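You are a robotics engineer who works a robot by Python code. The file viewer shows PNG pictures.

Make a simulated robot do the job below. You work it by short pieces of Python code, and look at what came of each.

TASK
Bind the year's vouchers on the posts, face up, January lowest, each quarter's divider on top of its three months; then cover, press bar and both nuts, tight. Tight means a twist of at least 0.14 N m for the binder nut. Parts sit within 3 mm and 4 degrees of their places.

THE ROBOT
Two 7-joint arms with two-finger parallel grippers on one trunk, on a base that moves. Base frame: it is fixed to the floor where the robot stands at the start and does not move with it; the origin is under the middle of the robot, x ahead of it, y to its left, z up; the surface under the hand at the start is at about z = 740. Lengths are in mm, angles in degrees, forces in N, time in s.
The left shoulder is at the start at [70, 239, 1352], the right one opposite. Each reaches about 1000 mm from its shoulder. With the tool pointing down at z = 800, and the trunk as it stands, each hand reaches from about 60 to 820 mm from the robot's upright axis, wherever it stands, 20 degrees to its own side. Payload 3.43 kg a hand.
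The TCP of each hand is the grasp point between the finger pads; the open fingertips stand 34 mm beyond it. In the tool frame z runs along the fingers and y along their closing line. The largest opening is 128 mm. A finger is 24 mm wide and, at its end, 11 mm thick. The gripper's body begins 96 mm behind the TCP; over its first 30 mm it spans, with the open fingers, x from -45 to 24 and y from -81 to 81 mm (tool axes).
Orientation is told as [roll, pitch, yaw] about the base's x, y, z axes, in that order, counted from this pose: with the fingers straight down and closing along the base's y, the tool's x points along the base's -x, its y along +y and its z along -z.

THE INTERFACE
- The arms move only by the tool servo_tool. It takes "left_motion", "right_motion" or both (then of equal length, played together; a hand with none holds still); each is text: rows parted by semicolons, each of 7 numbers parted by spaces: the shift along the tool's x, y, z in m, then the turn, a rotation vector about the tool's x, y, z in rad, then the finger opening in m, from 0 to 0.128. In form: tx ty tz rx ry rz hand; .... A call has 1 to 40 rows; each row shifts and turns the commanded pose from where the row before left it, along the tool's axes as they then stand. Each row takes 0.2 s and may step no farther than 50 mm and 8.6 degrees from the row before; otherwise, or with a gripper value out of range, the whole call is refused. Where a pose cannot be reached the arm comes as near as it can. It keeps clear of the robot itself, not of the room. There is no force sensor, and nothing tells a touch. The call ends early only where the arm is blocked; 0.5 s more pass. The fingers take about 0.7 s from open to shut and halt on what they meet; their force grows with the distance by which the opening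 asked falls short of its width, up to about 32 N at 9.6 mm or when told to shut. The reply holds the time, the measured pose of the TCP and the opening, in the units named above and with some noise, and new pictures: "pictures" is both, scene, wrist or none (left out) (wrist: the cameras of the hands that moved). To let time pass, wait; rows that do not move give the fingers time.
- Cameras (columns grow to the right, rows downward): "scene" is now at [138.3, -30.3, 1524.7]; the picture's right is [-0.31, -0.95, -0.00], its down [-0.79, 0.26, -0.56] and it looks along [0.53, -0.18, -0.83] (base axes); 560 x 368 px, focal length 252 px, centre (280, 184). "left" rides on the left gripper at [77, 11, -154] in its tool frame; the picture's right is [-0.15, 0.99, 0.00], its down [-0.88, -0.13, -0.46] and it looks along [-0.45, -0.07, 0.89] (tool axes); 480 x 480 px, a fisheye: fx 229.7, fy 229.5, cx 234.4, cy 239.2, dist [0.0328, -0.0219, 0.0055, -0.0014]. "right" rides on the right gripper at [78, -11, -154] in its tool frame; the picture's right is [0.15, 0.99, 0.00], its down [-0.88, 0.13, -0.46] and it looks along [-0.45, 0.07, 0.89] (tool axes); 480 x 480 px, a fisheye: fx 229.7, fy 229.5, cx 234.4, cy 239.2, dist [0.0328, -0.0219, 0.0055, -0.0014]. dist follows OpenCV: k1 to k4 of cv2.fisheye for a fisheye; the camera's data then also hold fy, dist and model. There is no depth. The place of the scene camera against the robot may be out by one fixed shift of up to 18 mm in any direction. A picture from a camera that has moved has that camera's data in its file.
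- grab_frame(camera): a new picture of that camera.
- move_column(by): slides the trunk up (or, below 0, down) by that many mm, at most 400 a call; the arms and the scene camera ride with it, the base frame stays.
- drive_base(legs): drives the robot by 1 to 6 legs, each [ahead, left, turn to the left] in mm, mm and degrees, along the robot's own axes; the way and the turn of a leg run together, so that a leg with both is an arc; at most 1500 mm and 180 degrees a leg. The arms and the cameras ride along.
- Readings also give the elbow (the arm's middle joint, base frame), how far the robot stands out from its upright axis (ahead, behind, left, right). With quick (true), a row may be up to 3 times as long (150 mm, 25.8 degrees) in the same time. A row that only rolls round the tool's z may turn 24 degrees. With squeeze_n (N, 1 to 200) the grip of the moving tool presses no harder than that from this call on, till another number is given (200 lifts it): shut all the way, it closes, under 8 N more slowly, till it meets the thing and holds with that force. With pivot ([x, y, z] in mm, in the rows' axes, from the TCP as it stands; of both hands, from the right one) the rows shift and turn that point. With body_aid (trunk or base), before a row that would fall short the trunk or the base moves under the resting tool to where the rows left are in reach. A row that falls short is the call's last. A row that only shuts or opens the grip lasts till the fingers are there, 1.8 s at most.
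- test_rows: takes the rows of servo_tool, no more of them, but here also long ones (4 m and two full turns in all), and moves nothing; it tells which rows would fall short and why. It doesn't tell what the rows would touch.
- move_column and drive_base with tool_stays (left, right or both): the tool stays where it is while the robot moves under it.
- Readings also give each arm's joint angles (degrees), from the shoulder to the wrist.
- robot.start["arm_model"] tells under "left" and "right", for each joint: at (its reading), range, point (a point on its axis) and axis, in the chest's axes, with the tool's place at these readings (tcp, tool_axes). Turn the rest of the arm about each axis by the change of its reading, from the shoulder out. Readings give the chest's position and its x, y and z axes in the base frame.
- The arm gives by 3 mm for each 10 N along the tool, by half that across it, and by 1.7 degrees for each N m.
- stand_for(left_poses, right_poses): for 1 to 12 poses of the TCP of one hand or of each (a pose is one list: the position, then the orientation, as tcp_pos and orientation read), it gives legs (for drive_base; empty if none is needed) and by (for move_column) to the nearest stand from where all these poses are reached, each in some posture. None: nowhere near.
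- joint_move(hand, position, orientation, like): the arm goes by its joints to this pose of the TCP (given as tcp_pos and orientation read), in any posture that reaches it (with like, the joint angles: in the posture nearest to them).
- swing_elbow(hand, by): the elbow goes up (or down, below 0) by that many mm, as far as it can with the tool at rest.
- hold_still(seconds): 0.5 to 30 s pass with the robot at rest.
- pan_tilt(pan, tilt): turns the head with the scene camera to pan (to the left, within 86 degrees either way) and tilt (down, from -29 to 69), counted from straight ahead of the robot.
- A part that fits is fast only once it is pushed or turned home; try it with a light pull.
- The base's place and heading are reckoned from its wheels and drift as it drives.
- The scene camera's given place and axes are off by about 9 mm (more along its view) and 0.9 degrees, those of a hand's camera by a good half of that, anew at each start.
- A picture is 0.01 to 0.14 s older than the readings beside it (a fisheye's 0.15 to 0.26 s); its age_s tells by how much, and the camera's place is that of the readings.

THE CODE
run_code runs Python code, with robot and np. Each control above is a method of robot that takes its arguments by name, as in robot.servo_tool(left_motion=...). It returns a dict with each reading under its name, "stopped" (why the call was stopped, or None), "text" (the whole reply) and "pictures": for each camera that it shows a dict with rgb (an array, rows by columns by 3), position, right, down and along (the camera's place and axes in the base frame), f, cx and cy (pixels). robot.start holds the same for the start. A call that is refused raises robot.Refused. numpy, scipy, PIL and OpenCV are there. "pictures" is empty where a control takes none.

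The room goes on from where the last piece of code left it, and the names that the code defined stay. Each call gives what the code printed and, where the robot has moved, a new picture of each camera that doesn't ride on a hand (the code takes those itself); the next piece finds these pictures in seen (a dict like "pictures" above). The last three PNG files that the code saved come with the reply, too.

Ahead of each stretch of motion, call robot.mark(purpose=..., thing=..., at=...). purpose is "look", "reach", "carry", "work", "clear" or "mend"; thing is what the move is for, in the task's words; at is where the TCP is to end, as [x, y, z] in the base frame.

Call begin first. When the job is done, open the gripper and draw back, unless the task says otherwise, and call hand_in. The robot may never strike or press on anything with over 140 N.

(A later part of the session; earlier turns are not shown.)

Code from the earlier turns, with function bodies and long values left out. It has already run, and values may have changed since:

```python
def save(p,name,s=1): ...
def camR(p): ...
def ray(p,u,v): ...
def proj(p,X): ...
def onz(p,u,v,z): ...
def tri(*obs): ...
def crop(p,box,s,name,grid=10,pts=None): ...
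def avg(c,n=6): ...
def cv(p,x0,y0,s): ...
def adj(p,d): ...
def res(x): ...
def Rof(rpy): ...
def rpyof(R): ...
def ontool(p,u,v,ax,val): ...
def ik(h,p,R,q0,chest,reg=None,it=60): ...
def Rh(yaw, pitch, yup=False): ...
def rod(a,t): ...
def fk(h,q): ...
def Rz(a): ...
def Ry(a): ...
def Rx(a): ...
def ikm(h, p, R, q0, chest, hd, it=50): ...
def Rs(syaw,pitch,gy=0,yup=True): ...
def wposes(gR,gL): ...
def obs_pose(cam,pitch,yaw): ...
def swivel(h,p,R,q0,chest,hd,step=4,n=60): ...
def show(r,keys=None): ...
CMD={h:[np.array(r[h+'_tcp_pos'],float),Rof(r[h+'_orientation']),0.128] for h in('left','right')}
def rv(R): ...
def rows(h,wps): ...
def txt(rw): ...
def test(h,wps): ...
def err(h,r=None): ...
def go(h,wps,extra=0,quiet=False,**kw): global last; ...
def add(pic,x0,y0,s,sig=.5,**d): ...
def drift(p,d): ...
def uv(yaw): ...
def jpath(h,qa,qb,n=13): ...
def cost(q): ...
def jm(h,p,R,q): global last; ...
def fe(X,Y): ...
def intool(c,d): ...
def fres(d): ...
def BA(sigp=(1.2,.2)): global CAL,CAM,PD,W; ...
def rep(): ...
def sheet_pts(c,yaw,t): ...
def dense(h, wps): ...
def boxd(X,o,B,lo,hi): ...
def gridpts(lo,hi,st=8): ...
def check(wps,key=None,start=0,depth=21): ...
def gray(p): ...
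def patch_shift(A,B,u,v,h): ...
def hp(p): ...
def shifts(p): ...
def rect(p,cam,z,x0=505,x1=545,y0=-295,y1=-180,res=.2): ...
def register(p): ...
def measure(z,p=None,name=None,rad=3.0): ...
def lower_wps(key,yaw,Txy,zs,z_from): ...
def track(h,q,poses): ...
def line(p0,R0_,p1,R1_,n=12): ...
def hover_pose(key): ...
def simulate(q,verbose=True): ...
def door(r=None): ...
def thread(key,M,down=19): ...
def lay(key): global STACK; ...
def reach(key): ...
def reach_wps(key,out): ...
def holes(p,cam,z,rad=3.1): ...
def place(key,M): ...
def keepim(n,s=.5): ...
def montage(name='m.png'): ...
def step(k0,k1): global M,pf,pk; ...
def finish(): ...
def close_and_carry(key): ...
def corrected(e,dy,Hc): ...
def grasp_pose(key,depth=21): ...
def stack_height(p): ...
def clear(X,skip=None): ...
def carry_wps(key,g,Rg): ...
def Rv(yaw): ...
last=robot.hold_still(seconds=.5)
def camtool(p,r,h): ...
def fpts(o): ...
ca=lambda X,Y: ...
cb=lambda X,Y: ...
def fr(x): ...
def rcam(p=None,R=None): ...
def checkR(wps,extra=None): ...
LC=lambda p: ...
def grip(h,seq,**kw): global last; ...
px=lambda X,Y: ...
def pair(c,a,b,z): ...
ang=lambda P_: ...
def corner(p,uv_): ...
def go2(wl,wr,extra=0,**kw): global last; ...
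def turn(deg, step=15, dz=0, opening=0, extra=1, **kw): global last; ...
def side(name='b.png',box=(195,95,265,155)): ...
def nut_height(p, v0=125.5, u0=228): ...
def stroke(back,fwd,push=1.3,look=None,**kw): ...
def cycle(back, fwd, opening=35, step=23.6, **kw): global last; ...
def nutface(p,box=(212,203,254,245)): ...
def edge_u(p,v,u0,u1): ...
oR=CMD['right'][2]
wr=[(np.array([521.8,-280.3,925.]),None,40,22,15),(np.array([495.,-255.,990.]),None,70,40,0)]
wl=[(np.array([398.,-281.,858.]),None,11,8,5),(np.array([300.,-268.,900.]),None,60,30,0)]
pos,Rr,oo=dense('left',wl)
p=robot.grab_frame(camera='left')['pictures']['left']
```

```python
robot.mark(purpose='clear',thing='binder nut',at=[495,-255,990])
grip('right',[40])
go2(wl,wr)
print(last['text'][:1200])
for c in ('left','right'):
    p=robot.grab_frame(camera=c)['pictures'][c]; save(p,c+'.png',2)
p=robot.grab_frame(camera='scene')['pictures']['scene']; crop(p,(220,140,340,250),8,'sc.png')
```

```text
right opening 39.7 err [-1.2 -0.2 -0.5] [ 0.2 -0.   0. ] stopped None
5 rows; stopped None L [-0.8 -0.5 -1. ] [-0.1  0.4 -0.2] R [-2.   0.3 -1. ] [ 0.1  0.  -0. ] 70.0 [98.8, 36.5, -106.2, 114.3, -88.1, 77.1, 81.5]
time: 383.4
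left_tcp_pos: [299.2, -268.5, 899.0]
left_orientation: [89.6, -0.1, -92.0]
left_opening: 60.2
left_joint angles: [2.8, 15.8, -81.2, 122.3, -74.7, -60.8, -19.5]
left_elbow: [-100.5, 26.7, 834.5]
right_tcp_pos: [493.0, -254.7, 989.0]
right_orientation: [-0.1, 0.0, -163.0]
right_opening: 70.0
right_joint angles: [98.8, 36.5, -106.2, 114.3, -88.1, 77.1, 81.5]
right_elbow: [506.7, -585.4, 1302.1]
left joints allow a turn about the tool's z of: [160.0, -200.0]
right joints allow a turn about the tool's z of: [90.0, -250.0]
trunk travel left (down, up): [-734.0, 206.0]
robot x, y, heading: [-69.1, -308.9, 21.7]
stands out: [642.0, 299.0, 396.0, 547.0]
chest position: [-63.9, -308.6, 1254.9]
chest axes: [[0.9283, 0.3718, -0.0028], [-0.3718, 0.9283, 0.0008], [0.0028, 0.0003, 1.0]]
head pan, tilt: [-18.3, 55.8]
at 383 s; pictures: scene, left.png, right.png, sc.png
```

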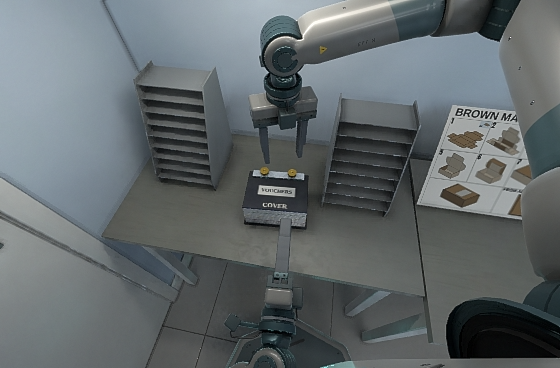

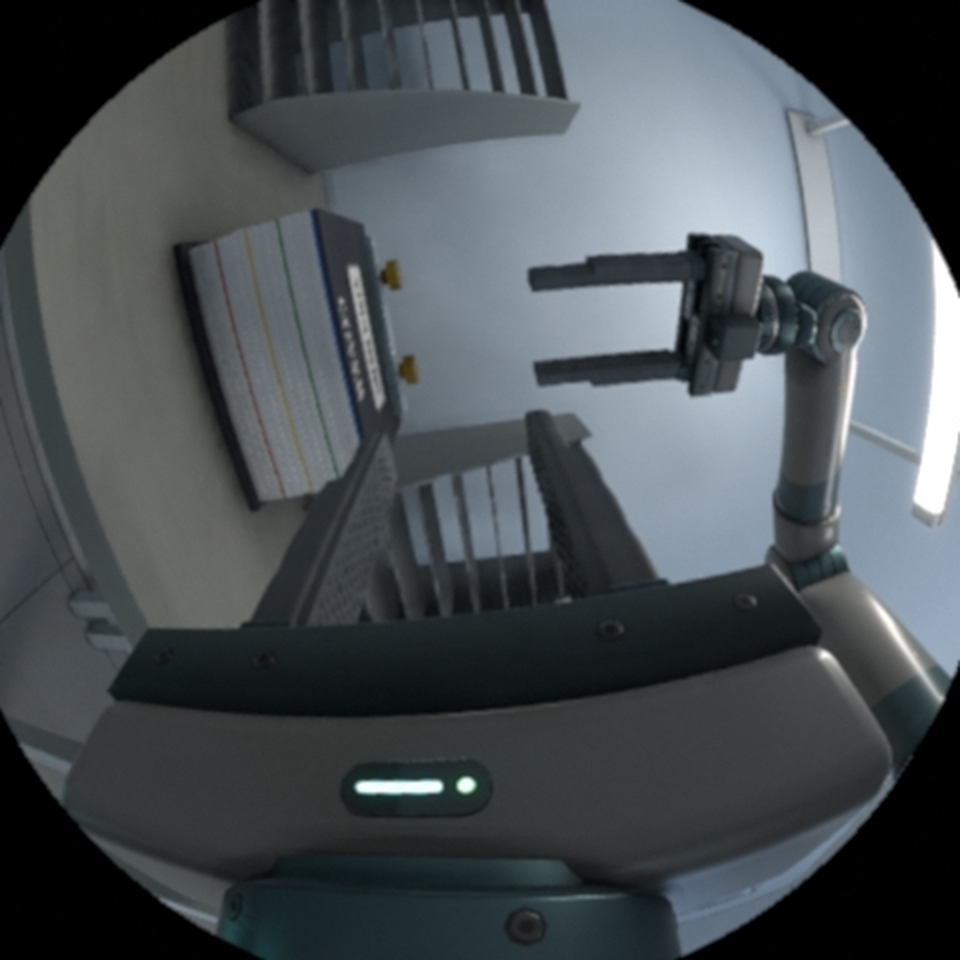

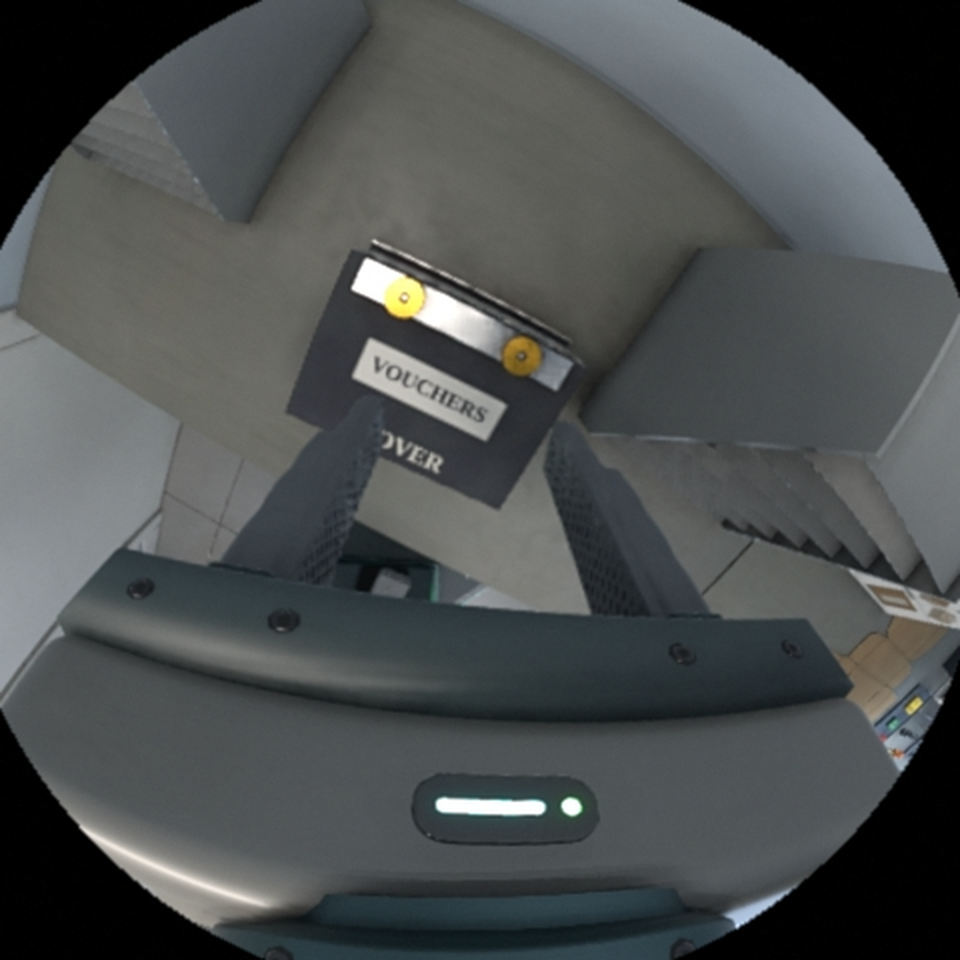

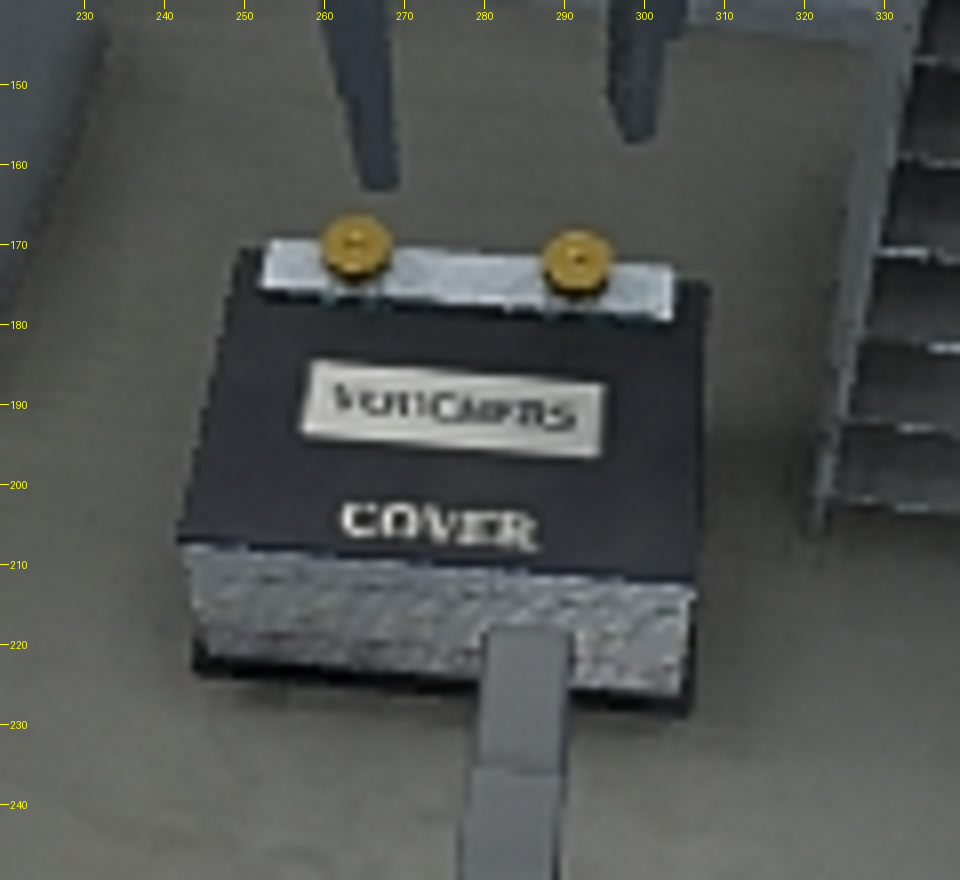

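```python
p=avg('left',6)
crop(p,(170,110,230,215),9,'ln.png')
crop(p,(80,95,220,260),6,'ls.png')
```

```text
at 383 s; pictures: ln.png, ls.png
```

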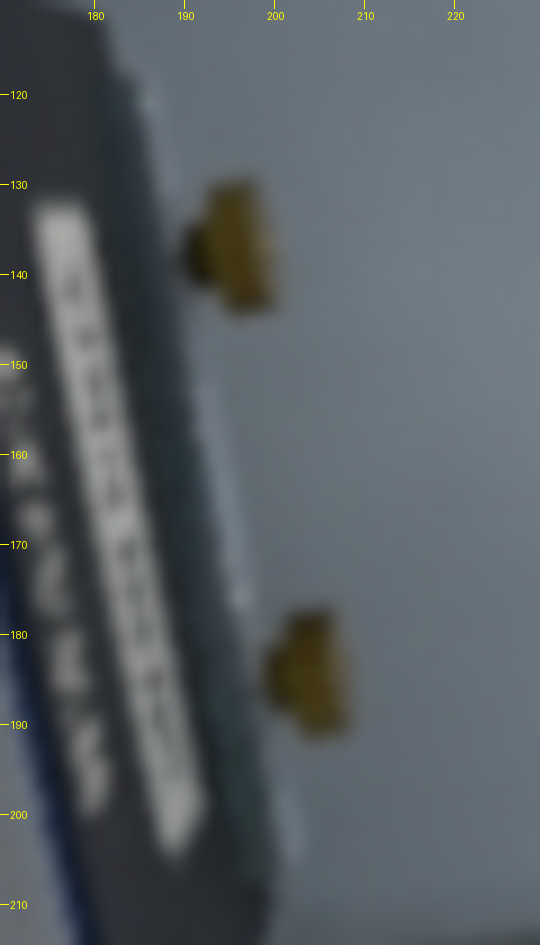

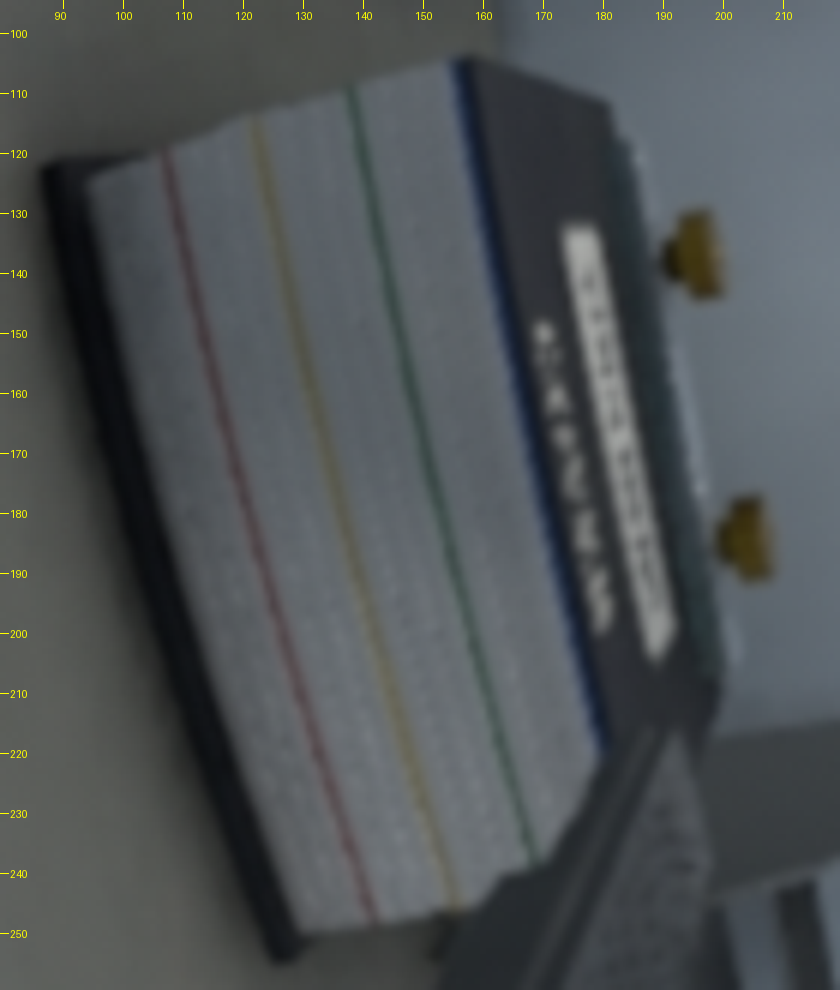

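Request:
hand_in()

```text
Handed in.
```

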